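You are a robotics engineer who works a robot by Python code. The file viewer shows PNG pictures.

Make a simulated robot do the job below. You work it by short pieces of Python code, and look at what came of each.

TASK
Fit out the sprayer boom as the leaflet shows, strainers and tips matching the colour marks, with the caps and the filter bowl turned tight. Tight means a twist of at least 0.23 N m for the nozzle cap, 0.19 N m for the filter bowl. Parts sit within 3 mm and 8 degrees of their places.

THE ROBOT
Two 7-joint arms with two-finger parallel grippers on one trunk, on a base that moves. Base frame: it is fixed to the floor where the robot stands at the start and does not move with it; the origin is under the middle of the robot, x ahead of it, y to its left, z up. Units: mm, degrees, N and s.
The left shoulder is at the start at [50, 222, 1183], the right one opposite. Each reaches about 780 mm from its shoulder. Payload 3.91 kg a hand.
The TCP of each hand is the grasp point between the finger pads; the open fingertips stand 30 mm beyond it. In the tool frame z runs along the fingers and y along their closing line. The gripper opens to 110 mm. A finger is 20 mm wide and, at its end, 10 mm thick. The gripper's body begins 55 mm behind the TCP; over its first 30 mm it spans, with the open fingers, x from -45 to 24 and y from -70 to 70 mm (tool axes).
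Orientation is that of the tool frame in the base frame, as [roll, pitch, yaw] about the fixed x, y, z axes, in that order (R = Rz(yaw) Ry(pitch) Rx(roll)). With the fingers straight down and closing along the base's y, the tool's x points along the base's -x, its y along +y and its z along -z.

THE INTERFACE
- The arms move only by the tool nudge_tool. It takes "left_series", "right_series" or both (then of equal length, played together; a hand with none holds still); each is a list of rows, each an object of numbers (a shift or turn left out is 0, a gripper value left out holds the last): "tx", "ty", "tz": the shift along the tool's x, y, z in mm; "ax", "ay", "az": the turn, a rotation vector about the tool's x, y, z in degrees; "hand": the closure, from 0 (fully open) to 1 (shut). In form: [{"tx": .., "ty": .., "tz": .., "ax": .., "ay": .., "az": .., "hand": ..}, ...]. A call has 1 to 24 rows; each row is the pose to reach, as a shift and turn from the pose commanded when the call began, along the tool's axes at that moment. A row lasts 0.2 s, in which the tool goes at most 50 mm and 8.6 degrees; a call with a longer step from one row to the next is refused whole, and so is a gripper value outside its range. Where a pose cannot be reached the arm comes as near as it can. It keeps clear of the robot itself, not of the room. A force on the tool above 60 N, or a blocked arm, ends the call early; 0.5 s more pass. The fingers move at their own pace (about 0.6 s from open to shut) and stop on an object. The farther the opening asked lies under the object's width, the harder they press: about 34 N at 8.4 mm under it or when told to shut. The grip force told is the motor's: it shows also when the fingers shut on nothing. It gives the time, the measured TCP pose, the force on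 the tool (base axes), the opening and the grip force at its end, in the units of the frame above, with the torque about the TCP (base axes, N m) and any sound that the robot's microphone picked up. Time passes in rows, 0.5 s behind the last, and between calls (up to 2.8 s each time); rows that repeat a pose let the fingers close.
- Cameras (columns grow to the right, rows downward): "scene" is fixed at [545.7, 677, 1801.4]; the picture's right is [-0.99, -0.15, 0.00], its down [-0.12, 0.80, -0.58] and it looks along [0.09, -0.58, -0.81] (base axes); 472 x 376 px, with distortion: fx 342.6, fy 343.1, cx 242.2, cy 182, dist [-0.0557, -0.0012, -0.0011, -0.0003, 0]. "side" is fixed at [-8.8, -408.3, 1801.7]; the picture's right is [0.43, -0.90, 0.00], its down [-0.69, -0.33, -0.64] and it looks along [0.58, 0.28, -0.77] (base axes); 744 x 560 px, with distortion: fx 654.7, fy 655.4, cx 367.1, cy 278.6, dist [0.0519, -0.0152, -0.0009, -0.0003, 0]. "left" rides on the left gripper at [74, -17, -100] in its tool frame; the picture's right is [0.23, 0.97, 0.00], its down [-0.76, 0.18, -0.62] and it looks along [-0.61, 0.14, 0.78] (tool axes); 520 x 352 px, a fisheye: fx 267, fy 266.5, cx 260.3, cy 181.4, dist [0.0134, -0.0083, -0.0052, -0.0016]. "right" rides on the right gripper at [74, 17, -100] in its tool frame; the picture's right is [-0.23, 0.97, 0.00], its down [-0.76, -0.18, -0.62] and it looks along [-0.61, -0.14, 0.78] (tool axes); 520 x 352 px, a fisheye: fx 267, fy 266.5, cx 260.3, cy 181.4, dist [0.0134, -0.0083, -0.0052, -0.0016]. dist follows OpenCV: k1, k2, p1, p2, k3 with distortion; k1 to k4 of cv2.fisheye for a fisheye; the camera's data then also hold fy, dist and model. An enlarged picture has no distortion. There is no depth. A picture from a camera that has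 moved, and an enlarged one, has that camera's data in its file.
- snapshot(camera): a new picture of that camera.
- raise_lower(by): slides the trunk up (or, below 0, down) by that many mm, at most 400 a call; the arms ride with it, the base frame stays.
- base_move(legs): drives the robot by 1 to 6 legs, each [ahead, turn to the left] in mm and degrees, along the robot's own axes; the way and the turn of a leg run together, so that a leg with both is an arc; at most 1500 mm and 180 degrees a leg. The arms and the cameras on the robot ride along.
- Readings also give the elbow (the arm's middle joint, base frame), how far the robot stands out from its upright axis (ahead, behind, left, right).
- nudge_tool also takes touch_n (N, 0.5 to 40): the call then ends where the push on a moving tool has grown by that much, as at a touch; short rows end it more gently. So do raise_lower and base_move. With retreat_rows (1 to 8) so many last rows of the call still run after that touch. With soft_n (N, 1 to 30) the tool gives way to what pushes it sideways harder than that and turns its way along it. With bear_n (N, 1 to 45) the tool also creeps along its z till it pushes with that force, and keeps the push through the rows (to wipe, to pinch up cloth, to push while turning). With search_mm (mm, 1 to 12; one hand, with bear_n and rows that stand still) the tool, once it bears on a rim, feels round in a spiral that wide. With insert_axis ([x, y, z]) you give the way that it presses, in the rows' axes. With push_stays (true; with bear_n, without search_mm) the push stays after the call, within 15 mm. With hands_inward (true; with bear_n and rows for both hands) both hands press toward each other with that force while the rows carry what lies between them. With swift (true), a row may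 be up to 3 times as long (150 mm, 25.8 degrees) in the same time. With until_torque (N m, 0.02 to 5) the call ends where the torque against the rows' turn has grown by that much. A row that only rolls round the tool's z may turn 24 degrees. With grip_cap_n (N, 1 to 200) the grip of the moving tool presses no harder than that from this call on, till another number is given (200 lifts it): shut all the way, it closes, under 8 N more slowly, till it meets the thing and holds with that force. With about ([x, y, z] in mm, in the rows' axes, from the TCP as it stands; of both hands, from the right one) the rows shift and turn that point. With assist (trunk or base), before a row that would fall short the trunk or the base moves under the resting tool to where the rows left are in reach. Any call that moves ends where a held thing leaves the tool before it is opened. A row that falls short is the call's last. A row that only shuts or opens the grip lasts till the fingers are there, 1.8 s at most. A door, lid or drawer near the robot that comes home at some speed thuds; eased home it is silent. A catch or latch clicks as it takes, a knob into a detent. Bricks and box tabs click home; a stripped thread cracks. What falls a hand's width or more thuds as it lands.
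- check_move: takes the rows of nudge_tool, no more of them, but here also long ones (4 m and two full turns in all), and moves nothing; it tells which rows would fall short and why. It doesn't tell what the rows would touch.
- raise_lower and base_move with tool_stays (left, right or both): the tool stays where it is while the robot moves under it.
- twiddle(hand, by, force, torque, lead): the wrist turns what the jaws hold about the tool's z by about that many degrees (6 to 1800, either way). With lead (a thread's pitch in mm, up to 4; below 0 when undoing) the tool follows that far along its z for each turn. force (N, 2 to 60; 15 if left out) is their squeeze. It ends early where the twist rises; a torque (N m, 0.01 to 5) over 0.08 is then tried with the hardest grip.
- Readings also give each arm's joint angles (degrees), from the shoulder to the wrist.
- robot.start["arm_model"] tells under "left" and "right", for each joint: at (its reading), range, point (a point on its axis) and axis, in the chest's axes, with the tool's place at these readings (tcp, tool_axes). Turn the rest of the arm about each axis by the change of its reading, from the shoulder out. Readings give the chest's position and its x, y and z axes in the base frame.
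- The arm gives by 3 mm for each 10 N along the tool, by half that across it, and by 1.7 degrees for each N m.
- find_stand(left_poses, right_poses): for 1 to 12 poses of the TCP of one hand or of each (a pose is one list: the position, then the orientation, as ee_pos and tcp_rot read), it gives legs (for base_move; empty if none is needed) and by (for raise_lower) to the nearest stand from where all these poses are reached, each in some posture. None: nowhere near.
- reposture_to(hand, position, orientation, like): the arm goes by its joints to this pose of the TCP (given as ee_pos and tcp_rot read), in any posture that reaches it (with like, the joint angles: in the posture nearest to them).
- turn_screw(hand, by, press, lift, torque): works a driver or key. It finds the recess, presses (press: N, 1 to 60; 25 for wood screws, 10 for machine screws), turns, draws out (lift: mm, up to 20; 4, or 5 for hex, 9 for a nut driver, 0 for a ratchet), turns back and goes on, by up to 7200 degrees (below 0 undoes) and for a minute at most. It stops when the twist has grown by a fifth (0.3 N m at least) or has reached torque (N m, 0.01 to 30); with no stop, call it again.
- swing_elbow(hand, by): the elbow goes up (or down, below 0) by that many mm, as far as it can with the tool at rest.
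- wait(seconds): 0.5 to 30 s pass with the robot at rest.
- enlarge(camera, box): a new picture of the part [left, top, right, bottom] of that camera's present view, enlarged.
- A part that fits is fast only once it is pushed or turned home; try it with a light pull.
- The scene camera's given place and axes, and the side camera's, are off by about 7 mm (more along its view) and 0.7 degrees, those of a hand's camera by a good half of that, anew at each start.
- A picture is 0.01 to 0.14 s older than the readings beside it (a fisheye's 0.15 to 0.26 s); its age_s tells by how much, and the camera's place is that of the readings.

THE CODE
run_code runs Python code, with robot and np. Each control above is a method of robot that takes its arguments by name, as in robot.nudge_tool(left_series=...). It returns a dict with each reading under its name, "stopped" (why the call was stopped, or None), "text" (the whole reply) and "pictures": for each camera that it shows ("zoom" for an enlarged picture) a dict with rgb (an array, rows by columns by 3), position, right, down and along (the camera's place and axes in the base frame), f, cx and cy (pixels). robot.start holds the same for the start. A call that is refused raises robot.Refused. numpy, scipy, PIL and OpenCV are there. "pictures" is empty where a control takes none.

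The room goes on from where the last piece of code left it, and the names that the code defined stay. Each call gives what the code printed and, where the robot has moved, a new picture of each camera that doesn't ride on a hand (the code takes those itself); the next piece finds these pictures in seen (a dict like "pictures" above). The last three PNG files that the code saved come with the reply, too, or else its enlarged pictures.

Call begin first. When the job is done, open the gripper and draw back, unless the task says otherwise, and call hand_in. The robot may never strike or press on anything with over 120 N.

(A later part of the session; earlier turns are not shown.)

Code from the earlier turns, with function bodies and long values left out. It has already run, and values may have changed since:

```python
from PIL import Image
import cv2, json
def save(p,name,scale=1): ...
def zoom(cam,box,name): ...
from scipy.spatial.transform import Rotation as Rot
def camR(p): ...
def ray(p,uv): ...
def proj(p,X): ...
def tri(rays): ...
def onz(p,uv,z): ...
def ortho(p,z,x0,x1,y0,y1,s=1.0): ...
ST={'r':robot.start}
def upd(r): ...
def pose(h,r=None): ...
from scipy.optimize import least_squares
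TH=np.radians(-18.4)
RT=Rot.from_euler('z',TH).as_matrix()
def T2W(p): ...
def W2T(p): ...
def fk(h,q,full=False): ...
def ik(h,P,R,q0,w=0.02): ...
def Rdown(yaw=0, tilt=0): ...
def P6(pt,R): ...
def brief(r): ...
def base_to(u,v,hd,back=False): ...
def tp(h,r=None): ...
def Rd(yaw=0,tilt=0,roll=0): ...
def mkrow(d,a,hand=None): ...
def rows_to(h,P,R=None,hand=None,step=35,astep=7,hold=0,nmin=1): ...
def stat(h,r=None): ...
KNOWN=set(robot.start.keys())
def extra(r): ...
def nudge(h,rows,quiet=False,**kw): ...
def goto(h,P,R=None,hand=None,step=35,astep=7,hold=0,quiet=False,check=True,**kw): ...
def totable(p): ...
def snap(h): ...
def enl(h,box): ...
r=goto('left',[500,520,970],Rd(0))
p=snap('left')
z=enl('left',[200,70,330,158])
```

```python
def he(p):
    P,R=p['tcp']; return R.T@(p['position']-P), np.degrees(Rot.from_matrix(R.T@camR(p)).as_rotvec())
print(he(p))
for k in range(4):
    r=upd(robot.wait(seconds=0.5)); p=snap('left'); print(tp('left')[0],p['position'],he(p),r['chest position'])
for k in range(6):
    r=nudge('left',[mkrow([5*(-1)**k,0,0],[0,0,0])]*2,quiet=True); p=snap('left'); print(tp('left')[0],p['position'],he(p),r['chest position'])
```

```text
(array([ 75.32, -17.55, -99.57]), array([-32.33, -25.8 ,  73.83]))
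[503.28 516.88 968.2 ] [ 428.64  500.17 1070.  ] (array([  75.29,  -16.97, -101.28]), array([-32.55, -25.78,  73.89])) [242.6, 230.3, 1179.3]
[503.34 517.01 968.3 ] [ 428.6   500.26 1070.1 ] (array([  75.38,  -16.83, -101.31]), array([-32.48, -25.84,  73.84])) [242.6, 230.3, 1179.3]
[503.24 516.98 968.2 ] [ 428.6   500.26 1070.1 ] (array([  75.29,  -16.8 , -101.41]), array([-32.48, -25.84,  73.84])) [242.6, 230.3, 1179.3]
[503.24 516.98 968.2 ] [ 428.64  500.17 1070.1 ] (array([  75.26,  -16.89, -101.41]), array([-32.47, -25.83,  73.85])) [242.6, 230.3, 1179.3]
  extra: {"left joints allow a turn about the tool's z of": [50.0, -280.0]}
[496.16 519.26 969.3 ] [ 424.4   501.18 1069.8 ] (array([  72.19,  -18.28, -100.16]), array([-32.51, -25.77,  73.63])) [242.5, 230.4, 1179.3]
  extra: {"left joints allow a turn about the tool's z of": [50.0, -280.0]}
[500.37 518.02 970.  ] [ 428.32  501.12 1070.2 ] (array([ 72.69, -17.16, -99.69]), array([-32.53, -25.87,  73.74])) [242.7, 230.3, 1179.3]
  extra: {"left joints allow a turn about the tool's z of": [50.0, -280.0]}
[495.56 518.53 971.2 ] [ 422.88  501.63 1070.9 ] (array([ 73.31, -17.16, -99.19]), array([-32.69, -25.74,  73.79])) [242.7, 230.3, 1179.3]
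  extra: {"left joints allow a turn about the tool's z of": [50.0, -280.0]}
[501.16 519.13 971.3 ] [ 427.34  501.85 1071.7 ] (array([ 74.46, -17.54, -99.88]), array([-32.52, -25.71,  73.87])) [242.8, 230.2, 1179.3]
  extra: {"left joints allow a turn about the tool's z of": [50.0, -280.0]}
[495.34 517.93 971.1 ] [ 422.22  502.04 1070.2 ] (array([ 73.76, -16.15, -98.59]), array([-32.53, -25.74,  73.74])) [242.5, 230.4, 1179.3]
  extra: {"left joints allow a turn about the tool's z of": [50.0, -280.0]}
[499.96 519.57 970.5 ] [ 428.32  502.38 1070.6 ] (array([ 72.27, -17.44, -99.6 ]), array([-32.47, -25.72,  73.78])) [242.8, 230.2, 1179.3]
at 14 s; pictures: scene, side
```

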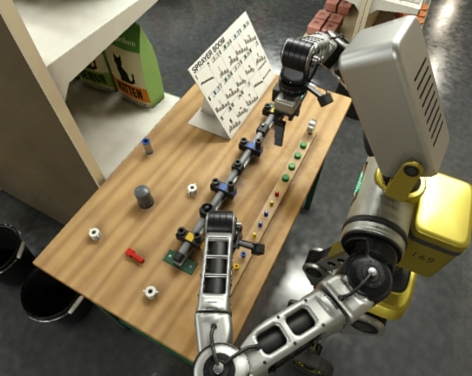

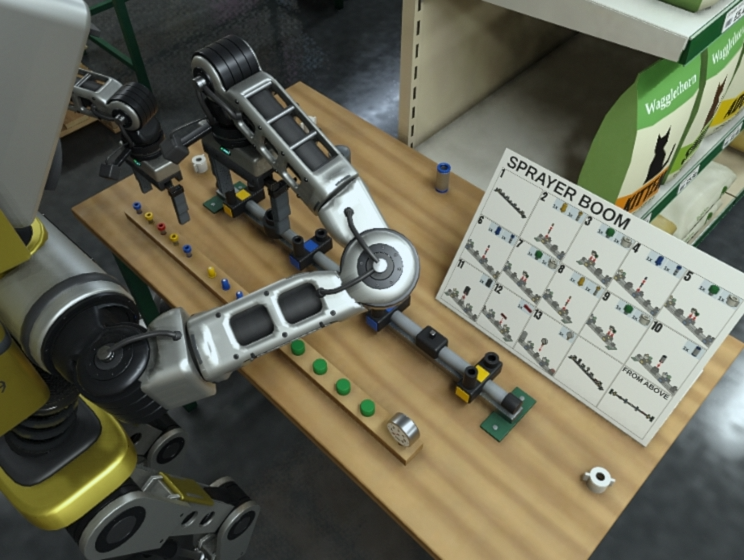

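```python
from scipy.ndimage import map_coordinates, gaussian_filter
KNOWN|={"left joints allow a turn about the tool's z of","right joints allow a turn about the tool's z of"}
p=snap('left')
STR=[onz(p,np.array(uv)/1.5,878) for uv in [(256,103),(339,117),(425,135),(505,156),(573,177)]]
print(np.array(STR))
def zoom_at(h,X,half=18,p=None):
    p=p or snap(h)
    X=np.array(X,float); c=proj(p,X); d=np.linalg.norm(X-p['position']); s=max(half/d*p['f'],12)
    H,W=p['rgb'].shape[:2]
    box=[max(0,c[0]-s),max(0,c[1]-s),min(W,c[0]+s),min(H,c[1]+s)]
    return enl(h,box)
def sheet(ims,name,cols=3,size=400,rot=False):
    ims=[np.asarray(i['rgb'] if isinstance(i,dict) else i).astype(np.uint8) for i in ims]
    out=[]
    for i in ims:
        if rot: i=i[::-1,::-1]
        s=size/max(i.shape[:2]); i=cv2.resize(np.ascontiguousarray(i),None,fx=s,fy=s,interpolation=cv2.INTER_AREA if s<1 else cv2.INTER_CUBIC)
        o=np.zeros((size,size,3),np.uint8); o[:min(size,i.shape[0]),:min(size,i.shape[1])]=i[:size,:size]; out.append(o)
    cols=min(cols,len(out))
    while len(out)%cols: out.append(np.zeros((size,size,3),np.uint8))
    Image.fromarray(np.vstack([np.hstack(out[i:i+cols]) for i in range(0,len(out),cols)])).save(name)
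z1=zoom_at('left',STR[1],16,p); print(z1['f'],z1['rgb'].shape)
goto('left',[440,480,950],Rd(0,25))
p2=snap('left'); save(p2,'b.png',1.5)
z2=zoom_at('left',STR[1]-[0,0,10],25,p2); print(z2['f'])
sheet([z1,z2],'a.png',size=520)
```

```text
[[486.47 447.99 878.  ]
 [486.9  490.46 878.  ]
 [486.91 533.9  878.  ]
 [487.06 577.53 878.  ]
 [487.17 620.5  878.  ]]
1939.8 (520, 520, 3)
Traceback (most recent call last):
  File "code14", line 24, in <module>
    goto('left',[440,480,950],Rd(0,25))
    ~~~~^^^^^^^^^^^^^^^^^^^^^^^^^^^^^^^
  File "code12", line 36, in goto
    if 'every row is in reach' not in t: raise RuntimeError('reach: '+t)
                                         ^^^^^^^^^^^^^^^^^^^^^^^^^^^^^^^
RuntimeError: reach: left hand would fall short: row 3, 4 (row 3: joint 4 at its end (1 is at the shoulder); short by 14.0 mm and 5.0 degrees; the last pose is in reach with the trunk moved by -250.0 mm; with assist the robot looks for a place from which the rows are in reach)
at 14 s; pictures: scene, side, 059_zoom.png
```

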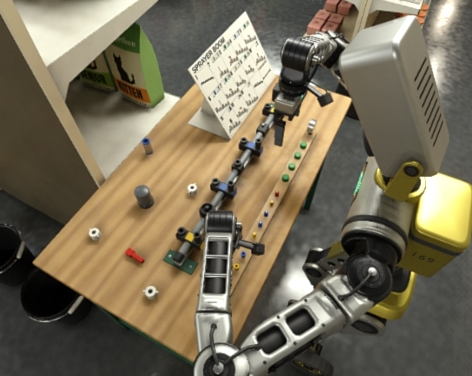

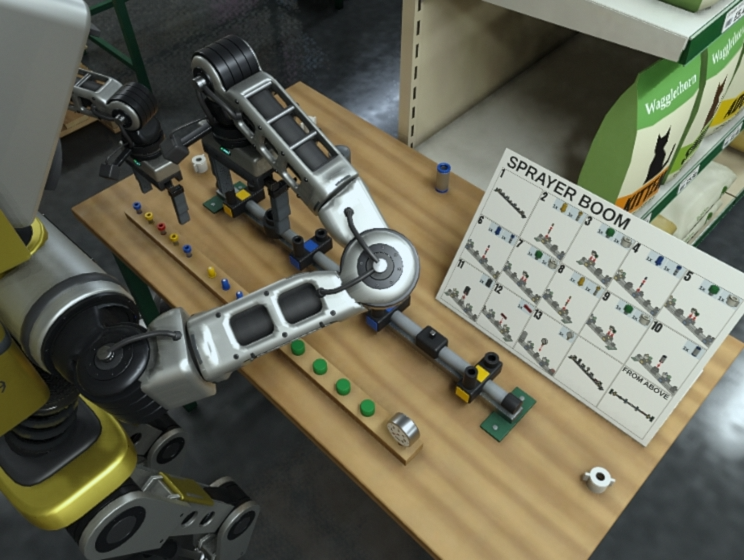

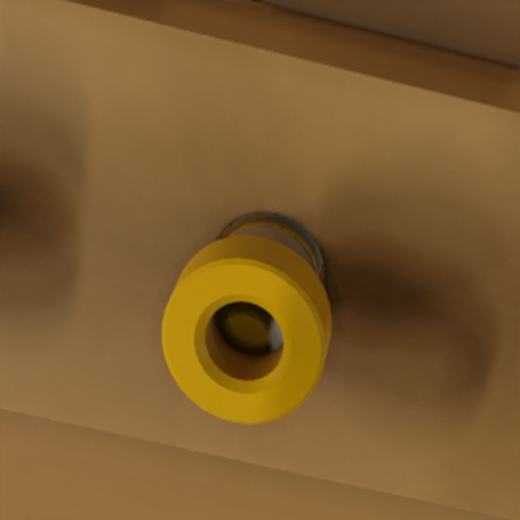

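```python
VIEWS=[]
def visible(p,X):
    P,R=p['tcp']; x=R.T@(np.array(X)-P); uv=proj(p,X)
    return 40<uv[0]<480 and 25<uv[1]<205
def grab(h,pts,half=14):
    p=snap(h); zs={}
    for k,X in pts.items():
        if visible(p,X): zs[k]=zoom_at(h,X,half,p)
    v=dict(h=h,p=p,z=zs,tcp=tp(h),r=ST['r']); VIEWS.append(v); return v
pts={i:STR[i] for i in range(5)}
for P,yaw in [([490,510,935],0),([490,510,935],-40),([490,510,935],45),([490,510,935],90),([490,510,935],135),([490,510,935],180),([490,550,1000],180),([490,550,1000],90),([490,550,1000],0),([450,550,935],0),([520,550,935],0),([490,470,935],0)]:
    goto('left',P,Rd(yaw),hold=1)
    v=grab('left',pts); print(list(v['z']))
sheet([v['p'] for v in VIEWS],'a.png',cols=4,size=300)
sheet([v['z'][2] for v in VIEWS if 2 in v['z']],'b.png',cols=4,size=260)
```

```text
left P=[489.89 509.59 935.8 ] yaw=-0.2 tilt=0.2 roll=-0.2 F=[ 0.28  0.09 -0.5 ] T=[ 0.03 -0.01 -0.02] w=109.9 g=0.0 q=[89, 60, -101, 128, -98, 81, -112] stop=None
[0, 1, 2, 3, 4]
left P=[490.31 511.2  935.4 ] yaw=-40.0 tilt=-0.1 roll=0.1 F=[ 0.57  0.19 -0.2 ] T=[0. 0. 0.] w=109.9 g=0.0 q=[87, 59, -101, 128, -100, 80, -152] stop=None
[0, 1, 2, 3, 4]
left P=[491.25 508.67 934.2 ] yaw=45.1 tilt=0.2 roll=-0.1 F=[-0.6  -0.41  0.2 ] T=[ 0.    0.03 -0.04] w=109.9 g=0.0 q=[81, 59, -95, 128, -102, 82, -67] stop=None
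[0, 1, 2, 3]
left P=[490.18 510.31 935.5 ] yaw=90.2 tilt=-0.0 roll=0.0 F=[-0.32  0.63  0.  ] T=[-0.01 -0.01 -0.01] w=109.9 g=0.0 q=[78, 60, -92, 128, -102, 84, -22] stop=None
[0, 1, 2, 3]
left P=[489.71 510.79 935.  ] yaw=135.0 tilt=-0.0 roll=0.3 F=[-0.32 -0.32  0.4 ] T=[0.01 0.03 0.03] w=109.9 g=0.0 q=[75, 60, -89, 128, -103, 85, 22] stop=None
[0, 1, 2, 3, 4]
left P=[489.77 509.65 933.9 ] yaw=-179.8 tilt=-0.2 roll=0.1 F=[-0.32  0.32  0.5 ] T=[-0.01  0.04  0.  ] w=109.9 g=0.0 q=[71, 60, -85, 128, -105, 87, 67] stop=None
[0, 1, 2, 3, 4]
left P=[ 490.71  549.59 1001.  ] yaw=179.5 tilt=0.1 roll=-0.1 F=[ 0.82  0.06 -0.4 ] T=[ 0.03 -0.    0.02] w=109.9 g=0.1 q=[78, 68, -78, 129, -93, 94, 59] stop=None
[0, 1, 2, 3, 4]
left P=[488.84 549.5  999.9 ] yaw=90.3 tilt=0.4 roll=-0.2 F=[-0.25 -0.19  0.1 ] T=[ 0.    0.   -0.01] w=109.9 g=0.1 q=[79, 68, -81, 130, -94, 92, -30] stop=None
[2, 3, 4]
left P=[ 490.24  550.7  1000.6 ] yaw=-0.0 tilt=-0.2 roll=-0.3 F=[-0.35  0.41 -0.4 ] T=[-0.02 -0.01  0.02] w=109.9 g=0.1 q=[83, 68, -84, 129, -91, 92, -121] stop=None
[0, 1, 2, 3, 4]
left P=[449.22 548.86 932.8 ] yaw=-0.0 tilt=0.3 roll=0.0 F=[ 0.25  0.51 -0.6 ] T=[0.04 0.   0.01] w=109.9 g=0.0 q=[73, 72, -89, 136, -105, 83, -116] stop=None
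[0, 1, 2, 3, 4]
left P=[520.82 551.28 937.6 ] yaw=-0.0 tilt=-0.3 roll=-0.3 F=[ 0.25  0.19 -0.7 ] T=[ 0.02 -0.06  0.04] w=109.9 g=0.2 q=[75, 64, -87, 120, -100, 85, -124] stop=None
[0, 1, 2, 3, 4]
left P=[488.48 468.86 933.5 ] yaw=0.1 tilt=-0.0 roll=0.5 F=[-0.03 -0.54 -0.3 ] T=[ 0.01 -0.01  0.01] w=109.9 g=0.1 q=[78, 51, -91, 127, -102, 87, -105] stop=None
[0, 1, 2, 3, 4]
at 35 s; pictures: scene, side, a.png, b.png
```

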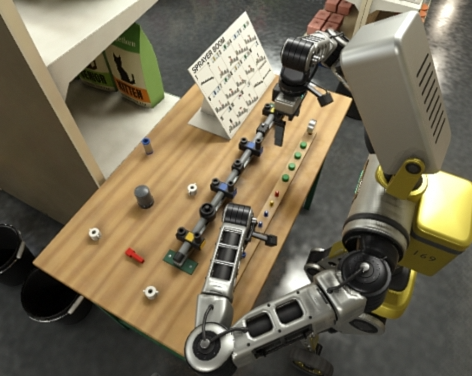

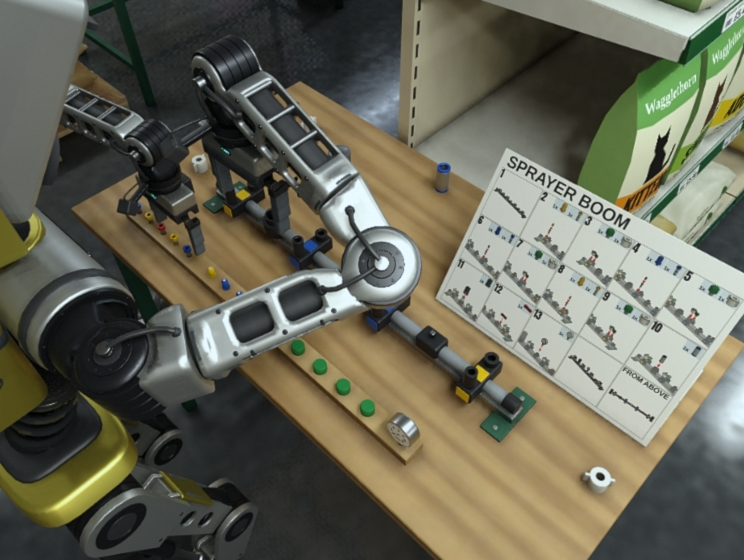

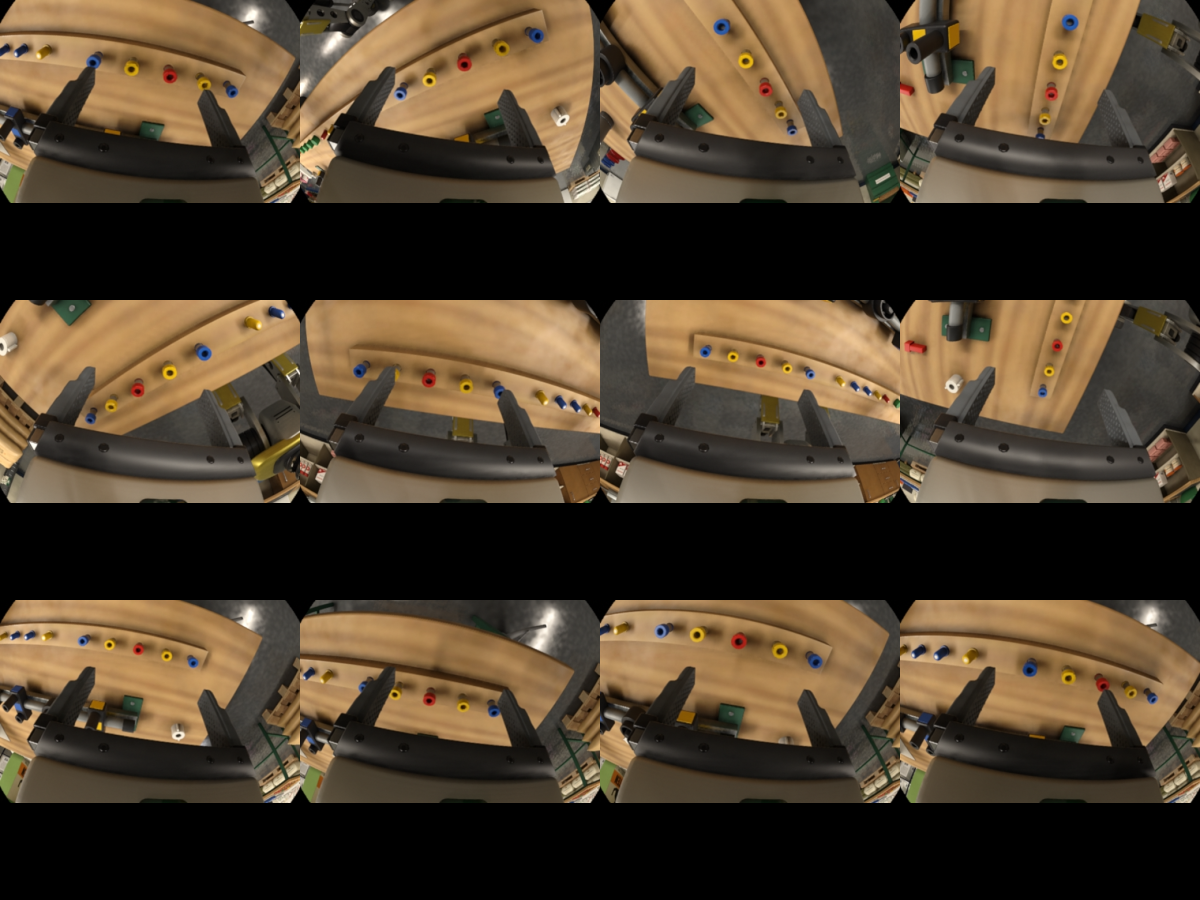

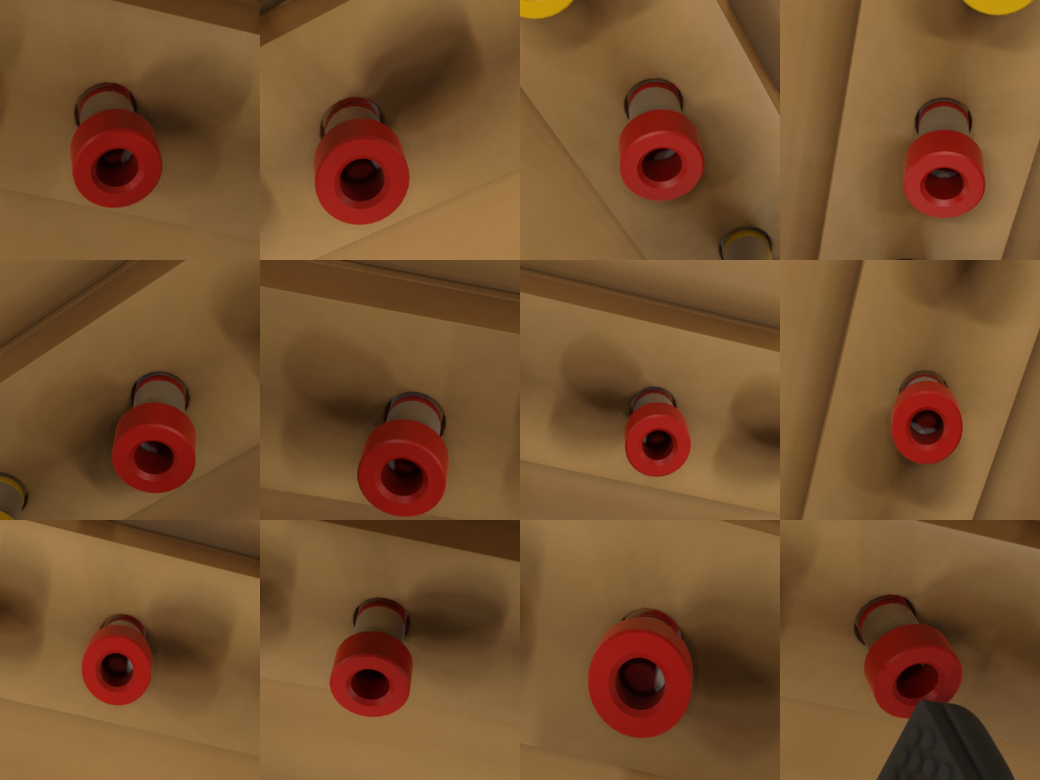

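```python
def colscore(rgb,col):
    a=gaussian_filter(np.asarray(rgb).astype(np.float32),(0.7,0.7,0)); R_,G_,B_=a[...,0],a[...,1],a[...,2]; s=R_+G_+B_+10
    if col=='r': return (R_/s-0.56)
    if col=='y': return (0.115-B_/s)*((G_/s>0.3)*2-1.)*1.0 if False else np.minimum(0.115-B_/s,G_/s-0.3)
    if col=='b': return (B_/s-0.38)
    if col=='g': return (G_/s-0.44)
def blob(p,col,near=None,open_=5):
    m=(colscore(p['rgb'],col)>0).astype(np.uint8)
    m=cv2.morphologyEx(m,cv2.MORPH_OPEN,np.ones((open_,open_),np.uint8))
    n,lab,st,cen=cv2.connectedComponentsWithStats(m)
    if n<2: return None
    near=np.array(m.shape[::-1])/2 if near is None else near
    sc=[st[i,4]/(1+(np.linalg.norm(cen[i]-near)/100)**2) for i in range(1,n)]
    i=1+int(np.argmax(sc)); return (lab==i).astype(np.uint8)
DIRS=np.c_[np.cos(np.arange(36)*np.pi/18),np.sin(np.arange(36)*np.pi/18)]
def support(m):
    c=np.vstack(cv2.findContours(m,cv2.RETR_EXTERNAL,cv2.CHAIN_APPROX_NONE)[0]).reshape(-1,2).astype(float)
    return (c@DIRS.T).max(0)
ANG=np.arange(72)*np.pi/36
def ringpts(C,r,ang=ANG,Rm=None):
    q=np.c_[r*np.cos(ang),r*np.sin(ang),0*ang]
    return np.array(C,float)+(q if Rm is None else q@Rm.T)
def pin(p,Xc): return np.c_[p['f']*Xc[:,0]/Xc[:,2]+p['cx'],p['f']*Xc[:,1]/Xc[:,2]+p['cy']]
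COL='byryb'; obs=[]; ims=[]
for vi,v in enumerate(VIEWS):
    for k,z in v['z'].items():
        m=blob(z,COL[k])
        if m is None or m[0].any() or m[-1].any() or m[:,0].any() or m[:,-1].any(): continue
        dil=cv2.dilate(m,np.ones((25,25),np.uint8))-cv2.dilate(m,np.ones((7,7),np.uint8))
        a=np.asarray(z['rgb']).astype(int)[dil>0]
        dark=((np.abs(a[:,0]-a[:,2])<12)&(a.sum(1)<200)).mean()
        if dark>0.07: continue
        obs.append((vi,k,z,support(m)))
print(len(obs))
def avg_he(h):
    hs=[he(v['p']) for v in VIEWS if v['h']==h]
    return np.mean([a for a,b in hs],0),np.mean([b for a,b in hs],0),np.std([a for a,b in hs],0),np.std([b for a,b in hs],0)
print(avg_he('left'))
NOM={'left':(np.array([74,-17,-100.]),Rot.from_rotvec(np.radians(avg_he('left')[1])).as_matrix())}
def toolpose(p):
    # fuse the two noisy readings (camera place, TCP)
    t,Rc=NOM[p['h']]; P,R=p['tcp']; R2=camR(p)@Rc.T
    Rm=Rot.from_matrix([R,R2]).mean().as_matrix()
    return 0.35*P+0.65*(p['position']-Rm@t),Rm
TPs=[toolpose(v['p']) for v in VIEWS]; nv=len(VIEWS)
def unpack(x):
    return x[:3],x[3:6],x[6:21].reshape(5,3),x[21:24],x[24:].reshape(nv,6)
def resid(x):
    dt,dr,L,sh,dv=unpack(x); t=NOM['left'][0]+dt; Rc=Rot.from_rotvec(np.radians(dr)).as_matrix()@NOM['left'][1]
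    out=[]; cams=[]
    for (P,R),d in zip(TPs,dv):
        R=Rot.from_rotvec(np.radians(d[3:])).as_matrix()@R; cams.append((P+d[:3]+R@t,R@Rc))
    for vi,k,z,s in obs:
        X=np.vstack([ringpts(L[k],sh[0]-sh[2]),ringpts(L[k]-[0,0,sh[2]],sh[0]),ringpts(L[k]-[0,0,sh[1]],sh[0])])
        o,Rw=cams[vi]; uv=pin(z,(X-o)@Rw); out.append(((uv@DIRS.T).max(0)-s)/3.0)
    return np.r_[np.concatenate(out),(dv[:,:3]/0.55).ravel(),(dv[:,3:]/0.1).ravel(),dt/4,dr/0.5]
x0=np.r_[np.zeros(6),np.array(STR).ravel(),7,8,0.5,np.zeros(nv*6)]
sol=least_squares(resid,x0,loss='soft_l1')
dt,dr,L,sh,dv=unpack(sol.x); print(dt,dr,'\n',L,'\n',sh,'\n',dv)
rr=sol.fun[:len(obs)*36].reshape(-1,36)*3; print(np.sqrt((rr**2).mean(1)))
cov=np.linalg.inv(sol.jac.T@sol.jac); print(np.sqrt(np.diag(cov))[:24])
Image.new('RGB',(8,8)).save('a.png')
```

```text
39
(array([ 73.37, -16.83, -99.51]), array([-32.5 , -25.82,  73.78]), array([0.67, 1.  , 0.63]), array([0.05, 0.06, 0.06]))
[ 7.63 -1.2  -0.26] [-0.27 -0.91  0.28] 
 [[482.94 446.83 890.33]
 [483.05 489.14 890.26]
 [483.13 531.42 890.55]
 [483.31 573.67 890.56]
 [483.5  615.9  890.93]] 
 [ 7.48  7.13 -0.05] 
 [[-0.25  0.9  -0.39  0.01  0.    0.02]
 [ 0.17  0.04  0.09  0.02 -0.   -0.02]
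 [-0.    0.08  0.36  0.06  0.    0.14]
 [ 0.96 -0.9   0.04  0.08 -0.01 -1.57]
 [ 0.1  -0.13  0.63 -0.14  0.   -1.96]
 [-0.29  0.49 -0.46 -0.04  0.01 -1.69]
 [-0.43  0.14 -0.09  0.17  0.02  0.05]
 [-0.42 -0.64 -0.64 -0.05  0.02  2.11]
 [-0.52  0.07  0.54 -0.02  0.02 -0.  ]
 [ 0.16  0.91  0.16 -0.03 -0.    0.07]
 [ 0.17 -0.56 -0.18 -0.04 -0.01 -0.01]
 [ 1.13 -0.24 -0.03  0.01 -0.01  0.01]]
[ 1.22  0.61  2.13  0.64  0.73  1.01  2.37  1.12 15.79  2.    0.81 18.72  1.49  1.46  0.65  0.61  2.38  0.85  0.75  1.71  0.7   1.72  1.22  1.17  1.07  0.93
  1.26  1.09  0.8   1.37  0.59  0.59  1.37  6.14  1.5   1.45  1.22  0.87  2.09]
[0.68 0.69 3.99 0.12 0.17 0.4  0.62 0.47 4.07 0.33 0.29 4.04 0.23 0.25 4.05 0.41 0.37 4.05 0.68 0.55 4.06 0.05 0.09 0.03]
at 35 s; pictures: a.png
```

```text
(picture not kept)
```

```python
e=np.sqrt((rr**2).mean(1))
print([(o[0],o[1],round(float(x),1)) for o,x in zip(obs,e)])
obs=[o for o,x in zip(obs,e) if x<2.2]
sol=least_squares(resid,sol.x,x_scale='jac')
dt,dr,L,sh,dv=unpack(sol.x); print(dt,dr,'\n',L,'\n',sh,'\n',dv)
rr=sol.fun[:len(obs)*36].reshape(-1,36)*3; print(np.sqrt((rr**2).mean(1)))
for v in VIEWS:
    print(v['p']['age_s'],[ (k,np.round(z['position']-v['p']['position'],1).tolist(),round(float(np.degrees(Rot.from_matrix(camR(z)@camR(v['p']).T).magnitude())),2)) for k,z in v['z'].items()][-1])
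```

```text
[(0, 1, 1.2), (0, 2, 0.6), (0, 4, 2.1), (1, 1, 0.6), (1, 2, 0.7), (1, 3, 1.0), (2, 1, 2.4), (2, 2, 1.1), (2, 3, 15.8), (3, 1, 2.0), (3, 2, 0.8), (3, 3, 18.7), (4, 0, 1.5), (4, 1, 1.5), (4, 2, 0.6), (4, 3, 0.6), (4, 4, 2.4), (5, 1, 0.8), (5, 2, 0.7), (6, 0, 1.7), (6, 1, 0.7), (6, 2, 1.7), (6, 3, 1.2), (6, 4, 1.2), (7, 2, 1.1), (7, 3, 0.9), (7, 4, 1.3), (8, 1, 1.1), (8, 2, 0.8), (8, 3, 1.4), (9, 2, 0.6), (9, 3, 0.6), (10, 1, 1.4), (10, 2, 6.1), (10, 3, 1.5), (11, 1, 1.4), (11, 2, 1.2), (11, 3, 0.9), (11, 4, 2.1)]
[ 6.92 -1.39 -0.75] [-0.39 -0.62  0.39] 
 [[483.15 446.4  889.65]
 [483.12 489.15 889.98]
 [482.91 531.38 890.89]
 [483.19 573.52 891.13]
 [483.73 615.79 891.48]] 
 [ 7.46  7.3  -0.07] 
 [[-0.32  0.87 -0.5   0.03  0.   -0.03]
 [ 0.22 -0.03 -0.31  0.02 -0.01  0.05]
 [-0.35  0.14  0.26  0.01  0.01  0.  ]
 [ 0.88 -0.84  0.12  0.02 -0.02 -0.4 ]
 [ 0.51 -0.06  1.37 -0.27  0.01 -1.  ]
 [-0.47  0.69 -0.79 -0.12  0.01 -0.28]
 [-0.77  0.06 -0.18  0.28  0.05  0.31]
 [-0.62 -0.78 -0.23  0.09  0.04  1.23]
 [-0.15 -0.06  0.25 -0.04  0.01  0.05]
 [ 0.14  0.91  0.39  0.01 -0.01  0.03]
 [ 0.2  -0.54 -0.54 -0.04 -0.01  0.09]
 [ 0.73 -0.36  0.15 -0.04 -0.03 -0.07]]
[1.41 1.13 2.28 0.92 1.25 0.91 0.56 2.72 2.04 2.03 2.09 1.25 2.52 1.51 1.56 2.33 1.44 3.19 2.17 2.25 3.74 1.47 3.56 1.1  1.13 1.29 0.65 0.55 1.22 1.12 1.84
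 1.58 0.63 2.17]
0.196 (4, [0.0, 0.0, 0.0], 0.0)
0.197 (4, [0.0, 0.0, 0.0], 0.0)
0.198 (3, [0.0, 0.0, 0.0], 0.0)
0.182 (3, [0.0, 0.0, 0.0], 0.0)
0.183 (4, [0.0, 0.0, 0.0], 0.0)
0.184 (4, [0.0, 0.0, 0.0], 0.0)
0.201 (4, [0.0, 0.0, 0.0], 0.0)
0.186 (4, [0.0, 0.0, 0.0], 0.0)
0.187 (4, [0.0, 0.0, 0.0], 0.0)
0.205 (4, [0.0, 0.0, 0.0], 0.0)
0.205 (4, [0.0, 0.0, 0.0], 0.0)
0.206 (4, [0.0, 0.0, 0.0], 0.0)
at 35 s; pictures: none, as the robot has not moved
```

```python
goto('left',[490,510,935],Rd(90),hold=1)
res=[]
box=None
for k in range(3):
    p=snap('left')
    if box is None:
        c=proj(p,[483,446.5,890]); box=[c[0]-30,max(0,c[1]-30),c[0]+30,c[1]+30]
    z=enl('left',box); m=blob(z,'b'); ys,xs=np.nonzero(m); print(xs.mean(),ys.mean(),z['f'],z['cx'],z['cy'],proj(z,[483,446.5,890]))
    r=upd(robot.wait(seconds=0.5)); stat('left'); print(r['time'])
goto('left',[490,510,935],Rd(180),hold=1)
goto('left',[490,510,935],Rd(90),hold=1)
for k in range(3):
    z=enl('left',box); m=blob(z,'b'); ys,xs=np.nonzero(m); print(xs.mean(),ys.mean(),z['f'],z['cx'],z['cy'],proj(z,[483,446.5,890]))
    r=upd(robot.wait(seconds=0.5)); stat('left'); print(r['time'])
sheet([z],'a.png',size=200)
```

```text
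left P=[490.94 512.15 934.2 ] yaw=90.0 tilt=-0.0 roll=0.0 F=[ 0.57  0.51 -0.3 ] T=[-0.    0.01 -0.01] w=109.9 g=0.0 q=[73, 60, -85, 128, -102, 87, -23] stop=None
223.01669175447398 354.5849807660144 1555.3 -41.2 1293.7 [243.66 280.13]
left P=[490.84 512.12 934.1 ] yaw=89.9 tilt=-0.0 roll=0.0 F=[-0.25 -0.19 -0.1 ] T=[-0.   -0.02 -0.01] w=109.9 g=0.1 q=[73, 60, -85, 128, -102, 87, -24] stop=None
38.7
226.7412338208102 363.8552025550513 1555.3 -41.2 1293.7 [240.36 280.78]
left P=[490.88 512.02 934.2 ] yaw=89.9 tilt=-0.0 roll=0.0 F=[ 0.25 -0.13  0.7 ] T=[ 0.02  0.01 -0.02] w=109.9 g=0.0 q=[73, 60, -85, 128, -102, 87, -24] stop=None
39.2
225.87468460891506 365.2718250630782 1555.3 -41.2 1293.7 [239.29 281.16]
left P=[490.88 512.02 934.2 ] yaw=89.9 tilt=-0.0 roll=0.0 F=[0.1  0.35 0.2 ] T=[-0.01  0.01  0.03] w=109.9 g=0.0 q=[73, 60, -85, 128, -102, 87, -24] stop=None
39.7
left P=[490.62 507.4  933.9 ] yaw=-179.8 tilt=-0.1 roll=0.3 F=[-0.85  0.66 -0.3 ] T=[-0.01 -0.    0.02] w=109.9 g=0.0 q=[68, 59, -80, 128, -104, 90, 67] stop=None
left P=[489.07 511.11 936.6 ] yaw=89.6 tilt=0.0 roll=0.2 F=[ 0.06 -0.19  0.1 ] T=[ 0.02  0.02 -0.01] w=109.9 g=0.0 q=[74, 60, -86, 128, -102, 88, -24] stop=None
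230.39541179328776 352.2032415923368 1555.3 -41.2 1293.7 [214.66 268.09]
left P=[489.11 511.01 936.9 ] yaw=89.7 tilt=-0.0 roll=0.2 F=[0.06 0.44 0.6 ] T=[-0.03 -0.03  0.01] w=109.9 g=0.2 q=[74, 60, -86, 128, -102, 88, -24] stop=None
46.2
207.8407468994665 352.8166354881175 1555.3 -41.2 1293.7 [213.12 269.06]
left P=[489.11 511.01 936.9 ] yaw=89.7 tilt=-0.0 roll=0.2 F=[-0.38 -0.76 -0.7 ] T=[ 0.02  0.02 -0.01] w=109.9 g=0.0 q=[74, 60, -86, 128, -102, 88, -24] stop=None
46.7
208.10037951324816 354.16921416385225 1555.3 -41.2 1293.7 [212.84 269.19]
left P=[489.01 510.98 936.8 ] yaw=89.7 tilt=-0.0 roll=0.2 F=[ 0.19  1.33 -0.7 ] T=[ 0.02 -0.    0.  ] w=109.9 g=0.1 q=[74, 60, -86, 128, -102, 88, -24] stop=None
47.2
at 47 s; pictures: scene, side, a.png
```

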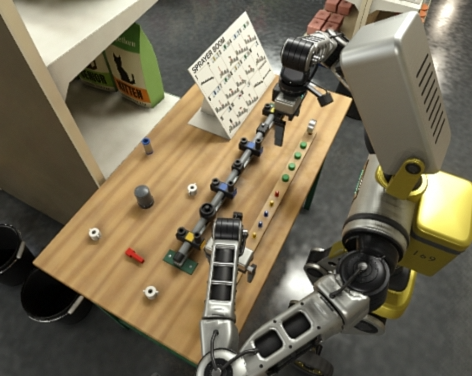

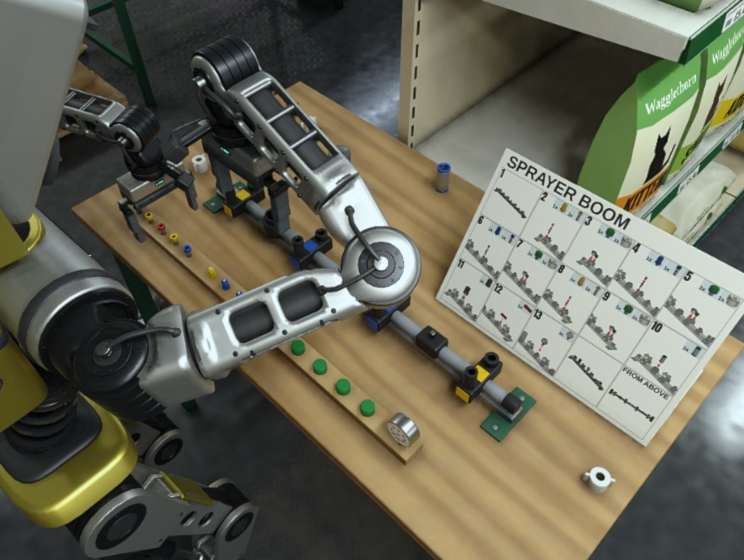

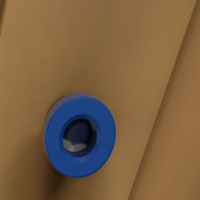

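```python
def settle(s=1.0): return upd(robot.wait(seconds=s))
STR=[np.array(l) for l in L]
VIEWS=[]
pts={i:STR[i]+[3,0,-8] for i in range(5)}
for P,yaw in [([483,530,945],90),([483,530,945],135),([483,530,945],180),([483,530,945],225),([483,530,945],260),([483,510,945],180),([483,550,1020],180),([483,550,1020],90),([483,550,1020],0),([445,550,945],0),([520,530,945],0),([483,490,925],0),([483,530,945],-42),([483,530,945],45),([483,575,925],0),([483,530,985],0)]:
    goto('left',P,Rd(yaw),hold=1,quiet=True); settle()
    v=grab('left',pts,half=17)
def mkobs(h,COL):
    obs=[]
    for vi,v in enumerate(VIEWS):
        for k,z in v['z'].items():
            m=blob(z,COL[k])
            if m is None or m[0].any() or m[-1].any() or m[:,0].any() or m[:,-1].any(): continue
            dil=cv2.dilate(m,np.ones((25,25),np.uint8))-cv2.dilate(m,np.ones((7,7),np.uint8))
            a=np.asarray(z['rgb']).astype(int)[dil>0]
            if ((np.abs(a[:,0]-a[:,2])<12)&(a.sum(1)<200)).mean()>0.05: continue
            obs.append((vi,k,z,support(m)))
    return obs
obs=mkobs('left',COL); TPs=[toolpose(v['p']) for v in VIEWS]; nv=len(VIEWS)
x0=np.r_[dt,dr,np.array(STR).ravel(),7.5,7,0.3,np.zeros(nv*6)]
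sol=least_squares(resid,x0,loss='soft_l1',x_scale='jac',max_nfev=40)
e=np.sqrt(((sol.fun[:len(obs)*36].reshape(-1,36)*3)**2).mean(1)); print(e)
obs=[o for o,x in zip(obs,e) if x<2.0]
sol=least_squares(resid,sol.x,x_scale='jac',max_nfev=30)
dt,dr,L,sh,dv=unpack(sol.x); print(dt,dr,'\n',L,'\n',sh,'\n',dv)
print(np.sqrt(((sol.fun[:len(obs)*36].reshape(-1,36)*3)**2).mean(1)))
cov=np.linalg.inv(sol.jac.T@sol.jac); print(np.sqrt(np.diag(cov))[:24])
Image.new('RGB',(8,8)).save('a.png')
```

```text
[ 2.7   1.01  1.09  1.23  0.73  0.72  1.45  0.55  1.1   1.39  1.75  1.36 23.75  1.15  1.33 17.98 25.38  3.37  0.77  0.8   2.75  0.71  0.83  1.14  1.12  1.4
  1.15  1.25  0.84  0.68  1.37  0.42  0.52  1.06  2.02  7.58  1.22  1.    0.41  5.74  0.64  1.07  1.46  0.74  0.8   1.79  2.33  0.78  1.39  0.96  0.72  0.99]
[ 5.78 -0.51  0.21] [ 0.01 -0.49  0.32] 
 [[481.64 443.98 887.01]
 [482.95 489.75 890.62]
 [483.15 531.6  890.61]
 [483.33 573.53 890.55]
 [483.52 615.5  890.6 ]] 
 [ 7.4   7.21 -0.07] 
 [[-0.39  0.4   0.08  0.01  0.01  0.02]
 [-0.05  0.19 -0.28 -0.03  0.01 -0.08]
 [ 0.24 -0.16 -0.67 -0.    0.   -0.03]
 [ 0.05 -0.56  0.32 -0.01  0.    0.07]
 [ 0.   -0.    0.    0.    0.   -0.  ]
 [ 0.8   0.03  0.28 -0.01 -0.03 -0.01]
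 [-0.31  0.38  0.43  0.02  0.03 -0.06]
 [ 0.18  0.05 -0.05  0.03 -0.01  0.03]
 [-0.52 -0.28  0.08 -0.02  0.04 -0.03]
 [ 0.22  0.12  0.39  0.01 -0.02  0.  ]
 [ 0.26 -0.02 -0.26 -0.   -0.01 -0.01]
 [-0.05  0.47  0.04  0.01 -0.    0.02]
 [-0.05 -0.39 -0.01 -0.02 -0.   -0.02]
 [ 0.13 -0.1  -0.22  0.01 -0.    0.1 ]
 [-0.08 -0.13  0.33 -0.02  0.   -0.01]
 [-0.44 -0.   -0.45  0.    0.02 -0.01]]
[0.92 1.19 1.21 0.69 0.65 1.54 0.53 0.97 1.32 1.82 1.26 0.95 1.1  0.68 0.77 0.69 0.8  1.16 1.12 1.4  1.13 1.29 0.79 0.66 1.33 0.44 0.38 1.27 0.94 0.82 0.47
 0.52 1.   1.49 0.65 0.84 1.89 0.59 1.22 0.9  0.69 0.93]
[0.52 0.52 3.99 0.09 0.13 0.3  0.61 1.18 4.24 0.28 0.23 4.06 0.16 0.15 4.06 0.26 0.22 4.06 0.45 0.36 4.07 0.04 0.09 0.03]
at 92 s; pictures: scene, side, a.png
```

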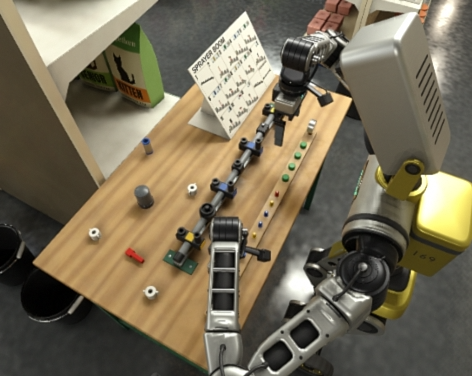

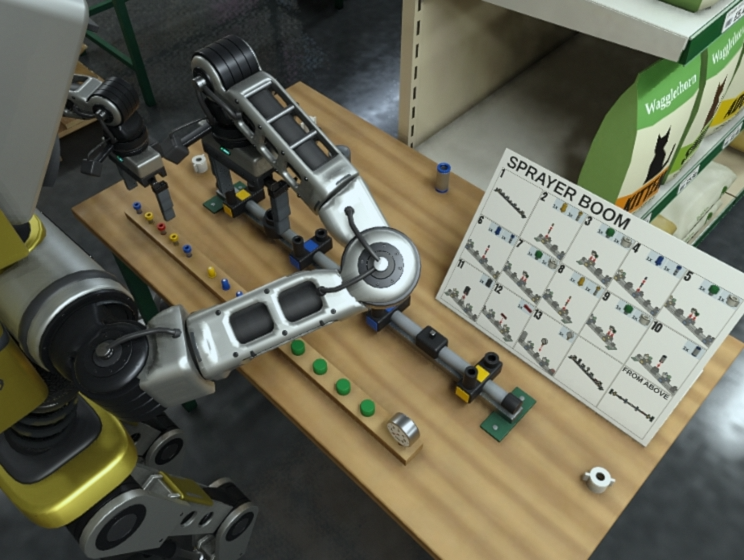

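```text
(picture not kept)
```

```python
HE={'left':(NOM['left'][0]+dt*[1,1,0],Rot.from_rotvec(np.radians(dr)).as_matrix()@NOM['left'][1])}
def intool(p):
    q=dict(p); t,Rc=HE[p['h']]; q['position']=t; q['right'],q['down'],q['along']=Rc.T; return q
def inworld(p):
    P,R=toolpose(p); q=dict(p); t,Rc=HE[p['h']]; q['position']=P+R@t; q['right'],q['down'],q['along']=(R@Rc).T; return q
def grip(h,w,n=3,quiet=True,**kw):
    return nudge(h,[dict(hand=float(np.clip(1-w/110.,0,1)))]*n,quiet=quiet,**kw)
def zt(h,Xt,half=18,p=None):
    p=p or snap(h); return zoom_at(h,Xt,half,intool(p))
FV={}
for w in [110,70,30,0]:
    grip('left',w); r=settle(); print(r['left_gripper_width'])
    p=snap('left'); ww=r['left_gripper_width']
    FV[w]=(ww,[zt('left',[0,s*(ww/2+3),22],20,p) for s in (-1,1)])
def draw(p,polys,col=(0,255,0)):
    im=np.ascontiguousarray(np.asarray(p['rgb']).astype(np.uint8)).copy()
    for X in polys:
        uv=np.atleast_2d(proj(p,X))
        if len(uv)==1: cv2.drawMarker(im,tuple(int(round(a)) for a in uv[0]),col,cv2.MARKER_CROSS,9,1)
        else: cv2.polylines(im,[np.round(uv*16).astype(np.int32)],False,col,1,cv2.LINE_AA,4)
    return im
def gam(im,g=0.6): return (255*(np.asarray(im)/255.)**g).astype(np.uint8)
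ims=[]
for w in [110,30,0]:
    ww,zs=FV[w]
    for s,z in zip((-1,1),zs):
        q=intool(z); q['rgb']=gam(q['rgb'])
        ims.append(draw(q,[[[10,s*ww/2,5],[10,s*ww/2,30],[-10,s*ww/2,30],[-10,s*ww/2,5]],[[10,s*ww/2,30],[10,s*(ww/2+10),30]]]))
sheet(ims[:4],'a.png',cols=2,size=520); sheet(ims[4:5],'b.png',cols=2,size=520)
```

```text
extra: {'left_mean force': [-0.11, -0.32, -0.18], 'right_mean force': [0.05, -0.05, 0.03]}
109.9
  extra: {'left_mean force': [-0.06, -0.19, -0.14], 'right_mean force': [-0.2, -0.05, -0.03]}
70.0
  extra: {'left_mean force': [-0.11, -0.1, -0.05], 'right_mean force': [-0.21, -0.15, 0.29]}
30.0
  extra: {'left_mean force': [0.43, 0.17, -0.03], 'right_mean force': [-0.28, -0.09, -0.09]}
0.0
at 99 s; pictures: scene, side, a.png, b.png
```

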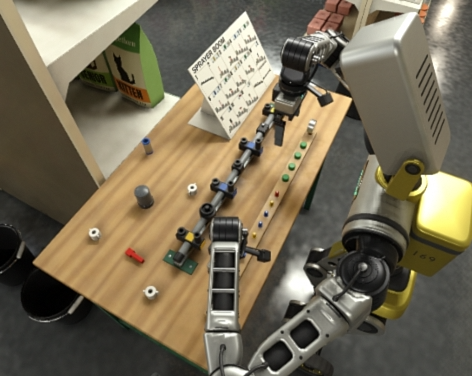

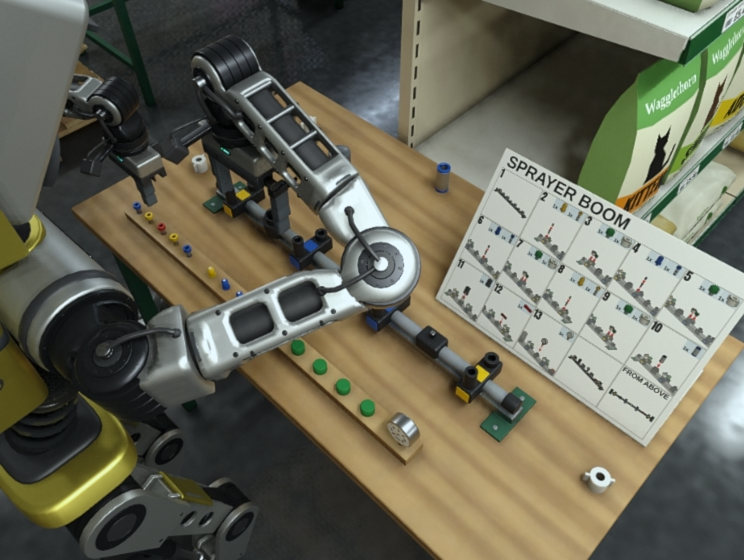

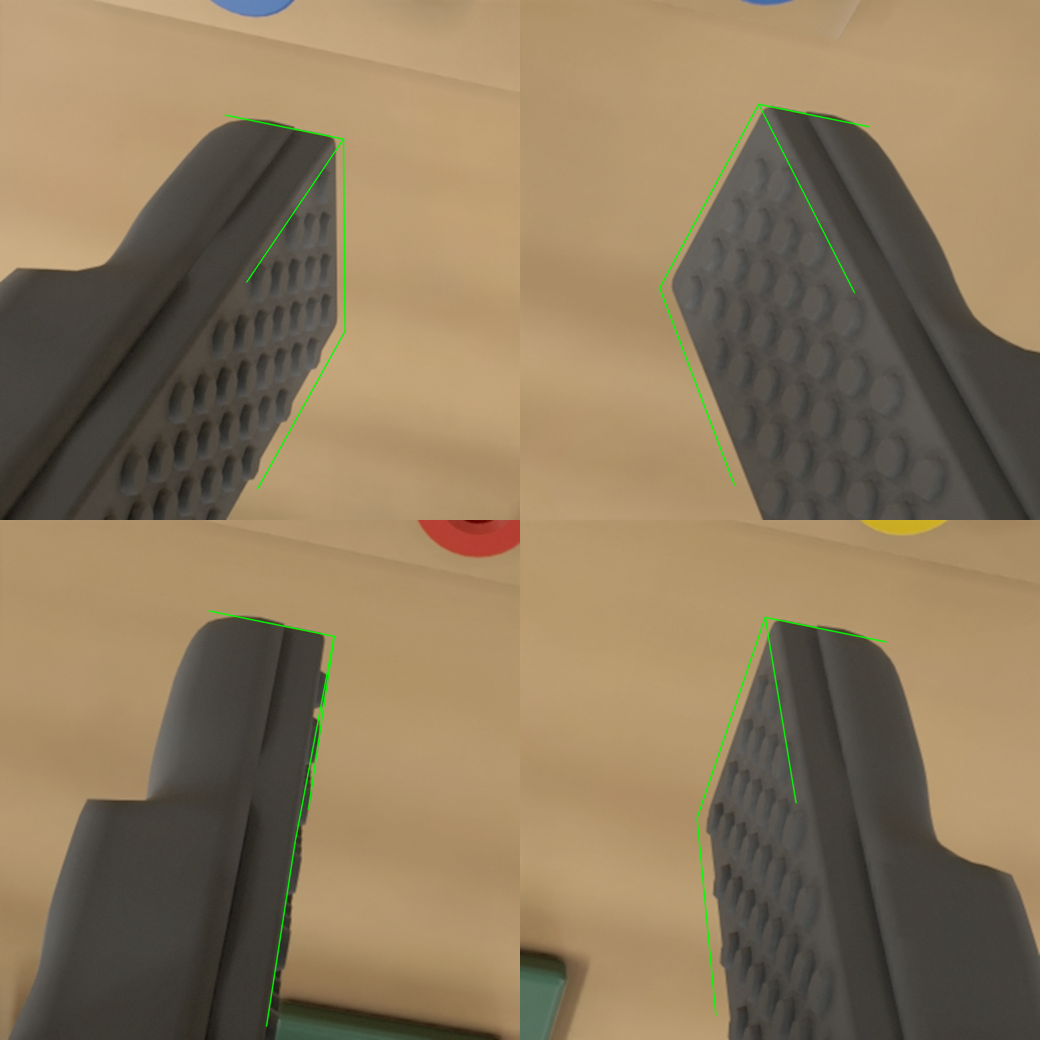

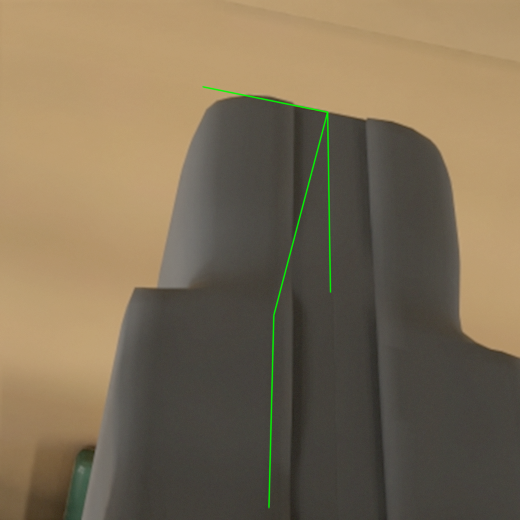

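```python
KNOWN|={'left_mean force','right_mean force'}
grip('left',110)
def look(h,P,R,**kw):
    goto(h,P,R,hold=1,**kw); settle(); return snap(h)
def zw(h,X,half=18,p=None):
    p=p or snap(h); return inworld(zoom_at(h,X,half,inworld(p)))
p1=look('left',[600,470,1000],Rd(0)); a1=zw('left',[645,461,905],50,p1)
p2=look('left',[640,440,1000],Rd(90)); a2=zw('left',[645,461,905],50,p2)
sheet([p1,p2],'a.png',size=520); sheet([gam(a1['rgb']),gam(a2['rgb'])],'b.png',size=520)
```

```text
left P=[ 600.87  469.04 1002.7 ] yaw=0.1 tilt=0.1 roll=-0.2 F=[ 0.82 -0.89 -0.1 ] T=[-0.01  0.02  0.01] w=109.4 g=0.0 q=[79, 41, -76, 102, -97, 98, -122] stop=None
left P=[640.15 438.69 999.9 ] yaw=90.4 tilt=0.1 roll=0.1 F=[-0.03  0.09  0.5 ] T=[ 0.02  0.01 -0.04] w=109.4 g=0.0 q=[78, 31, -74, 90, -100, 100, -35] stop=None
at 107 s; pictures: scene, side, a.png, b.png
```

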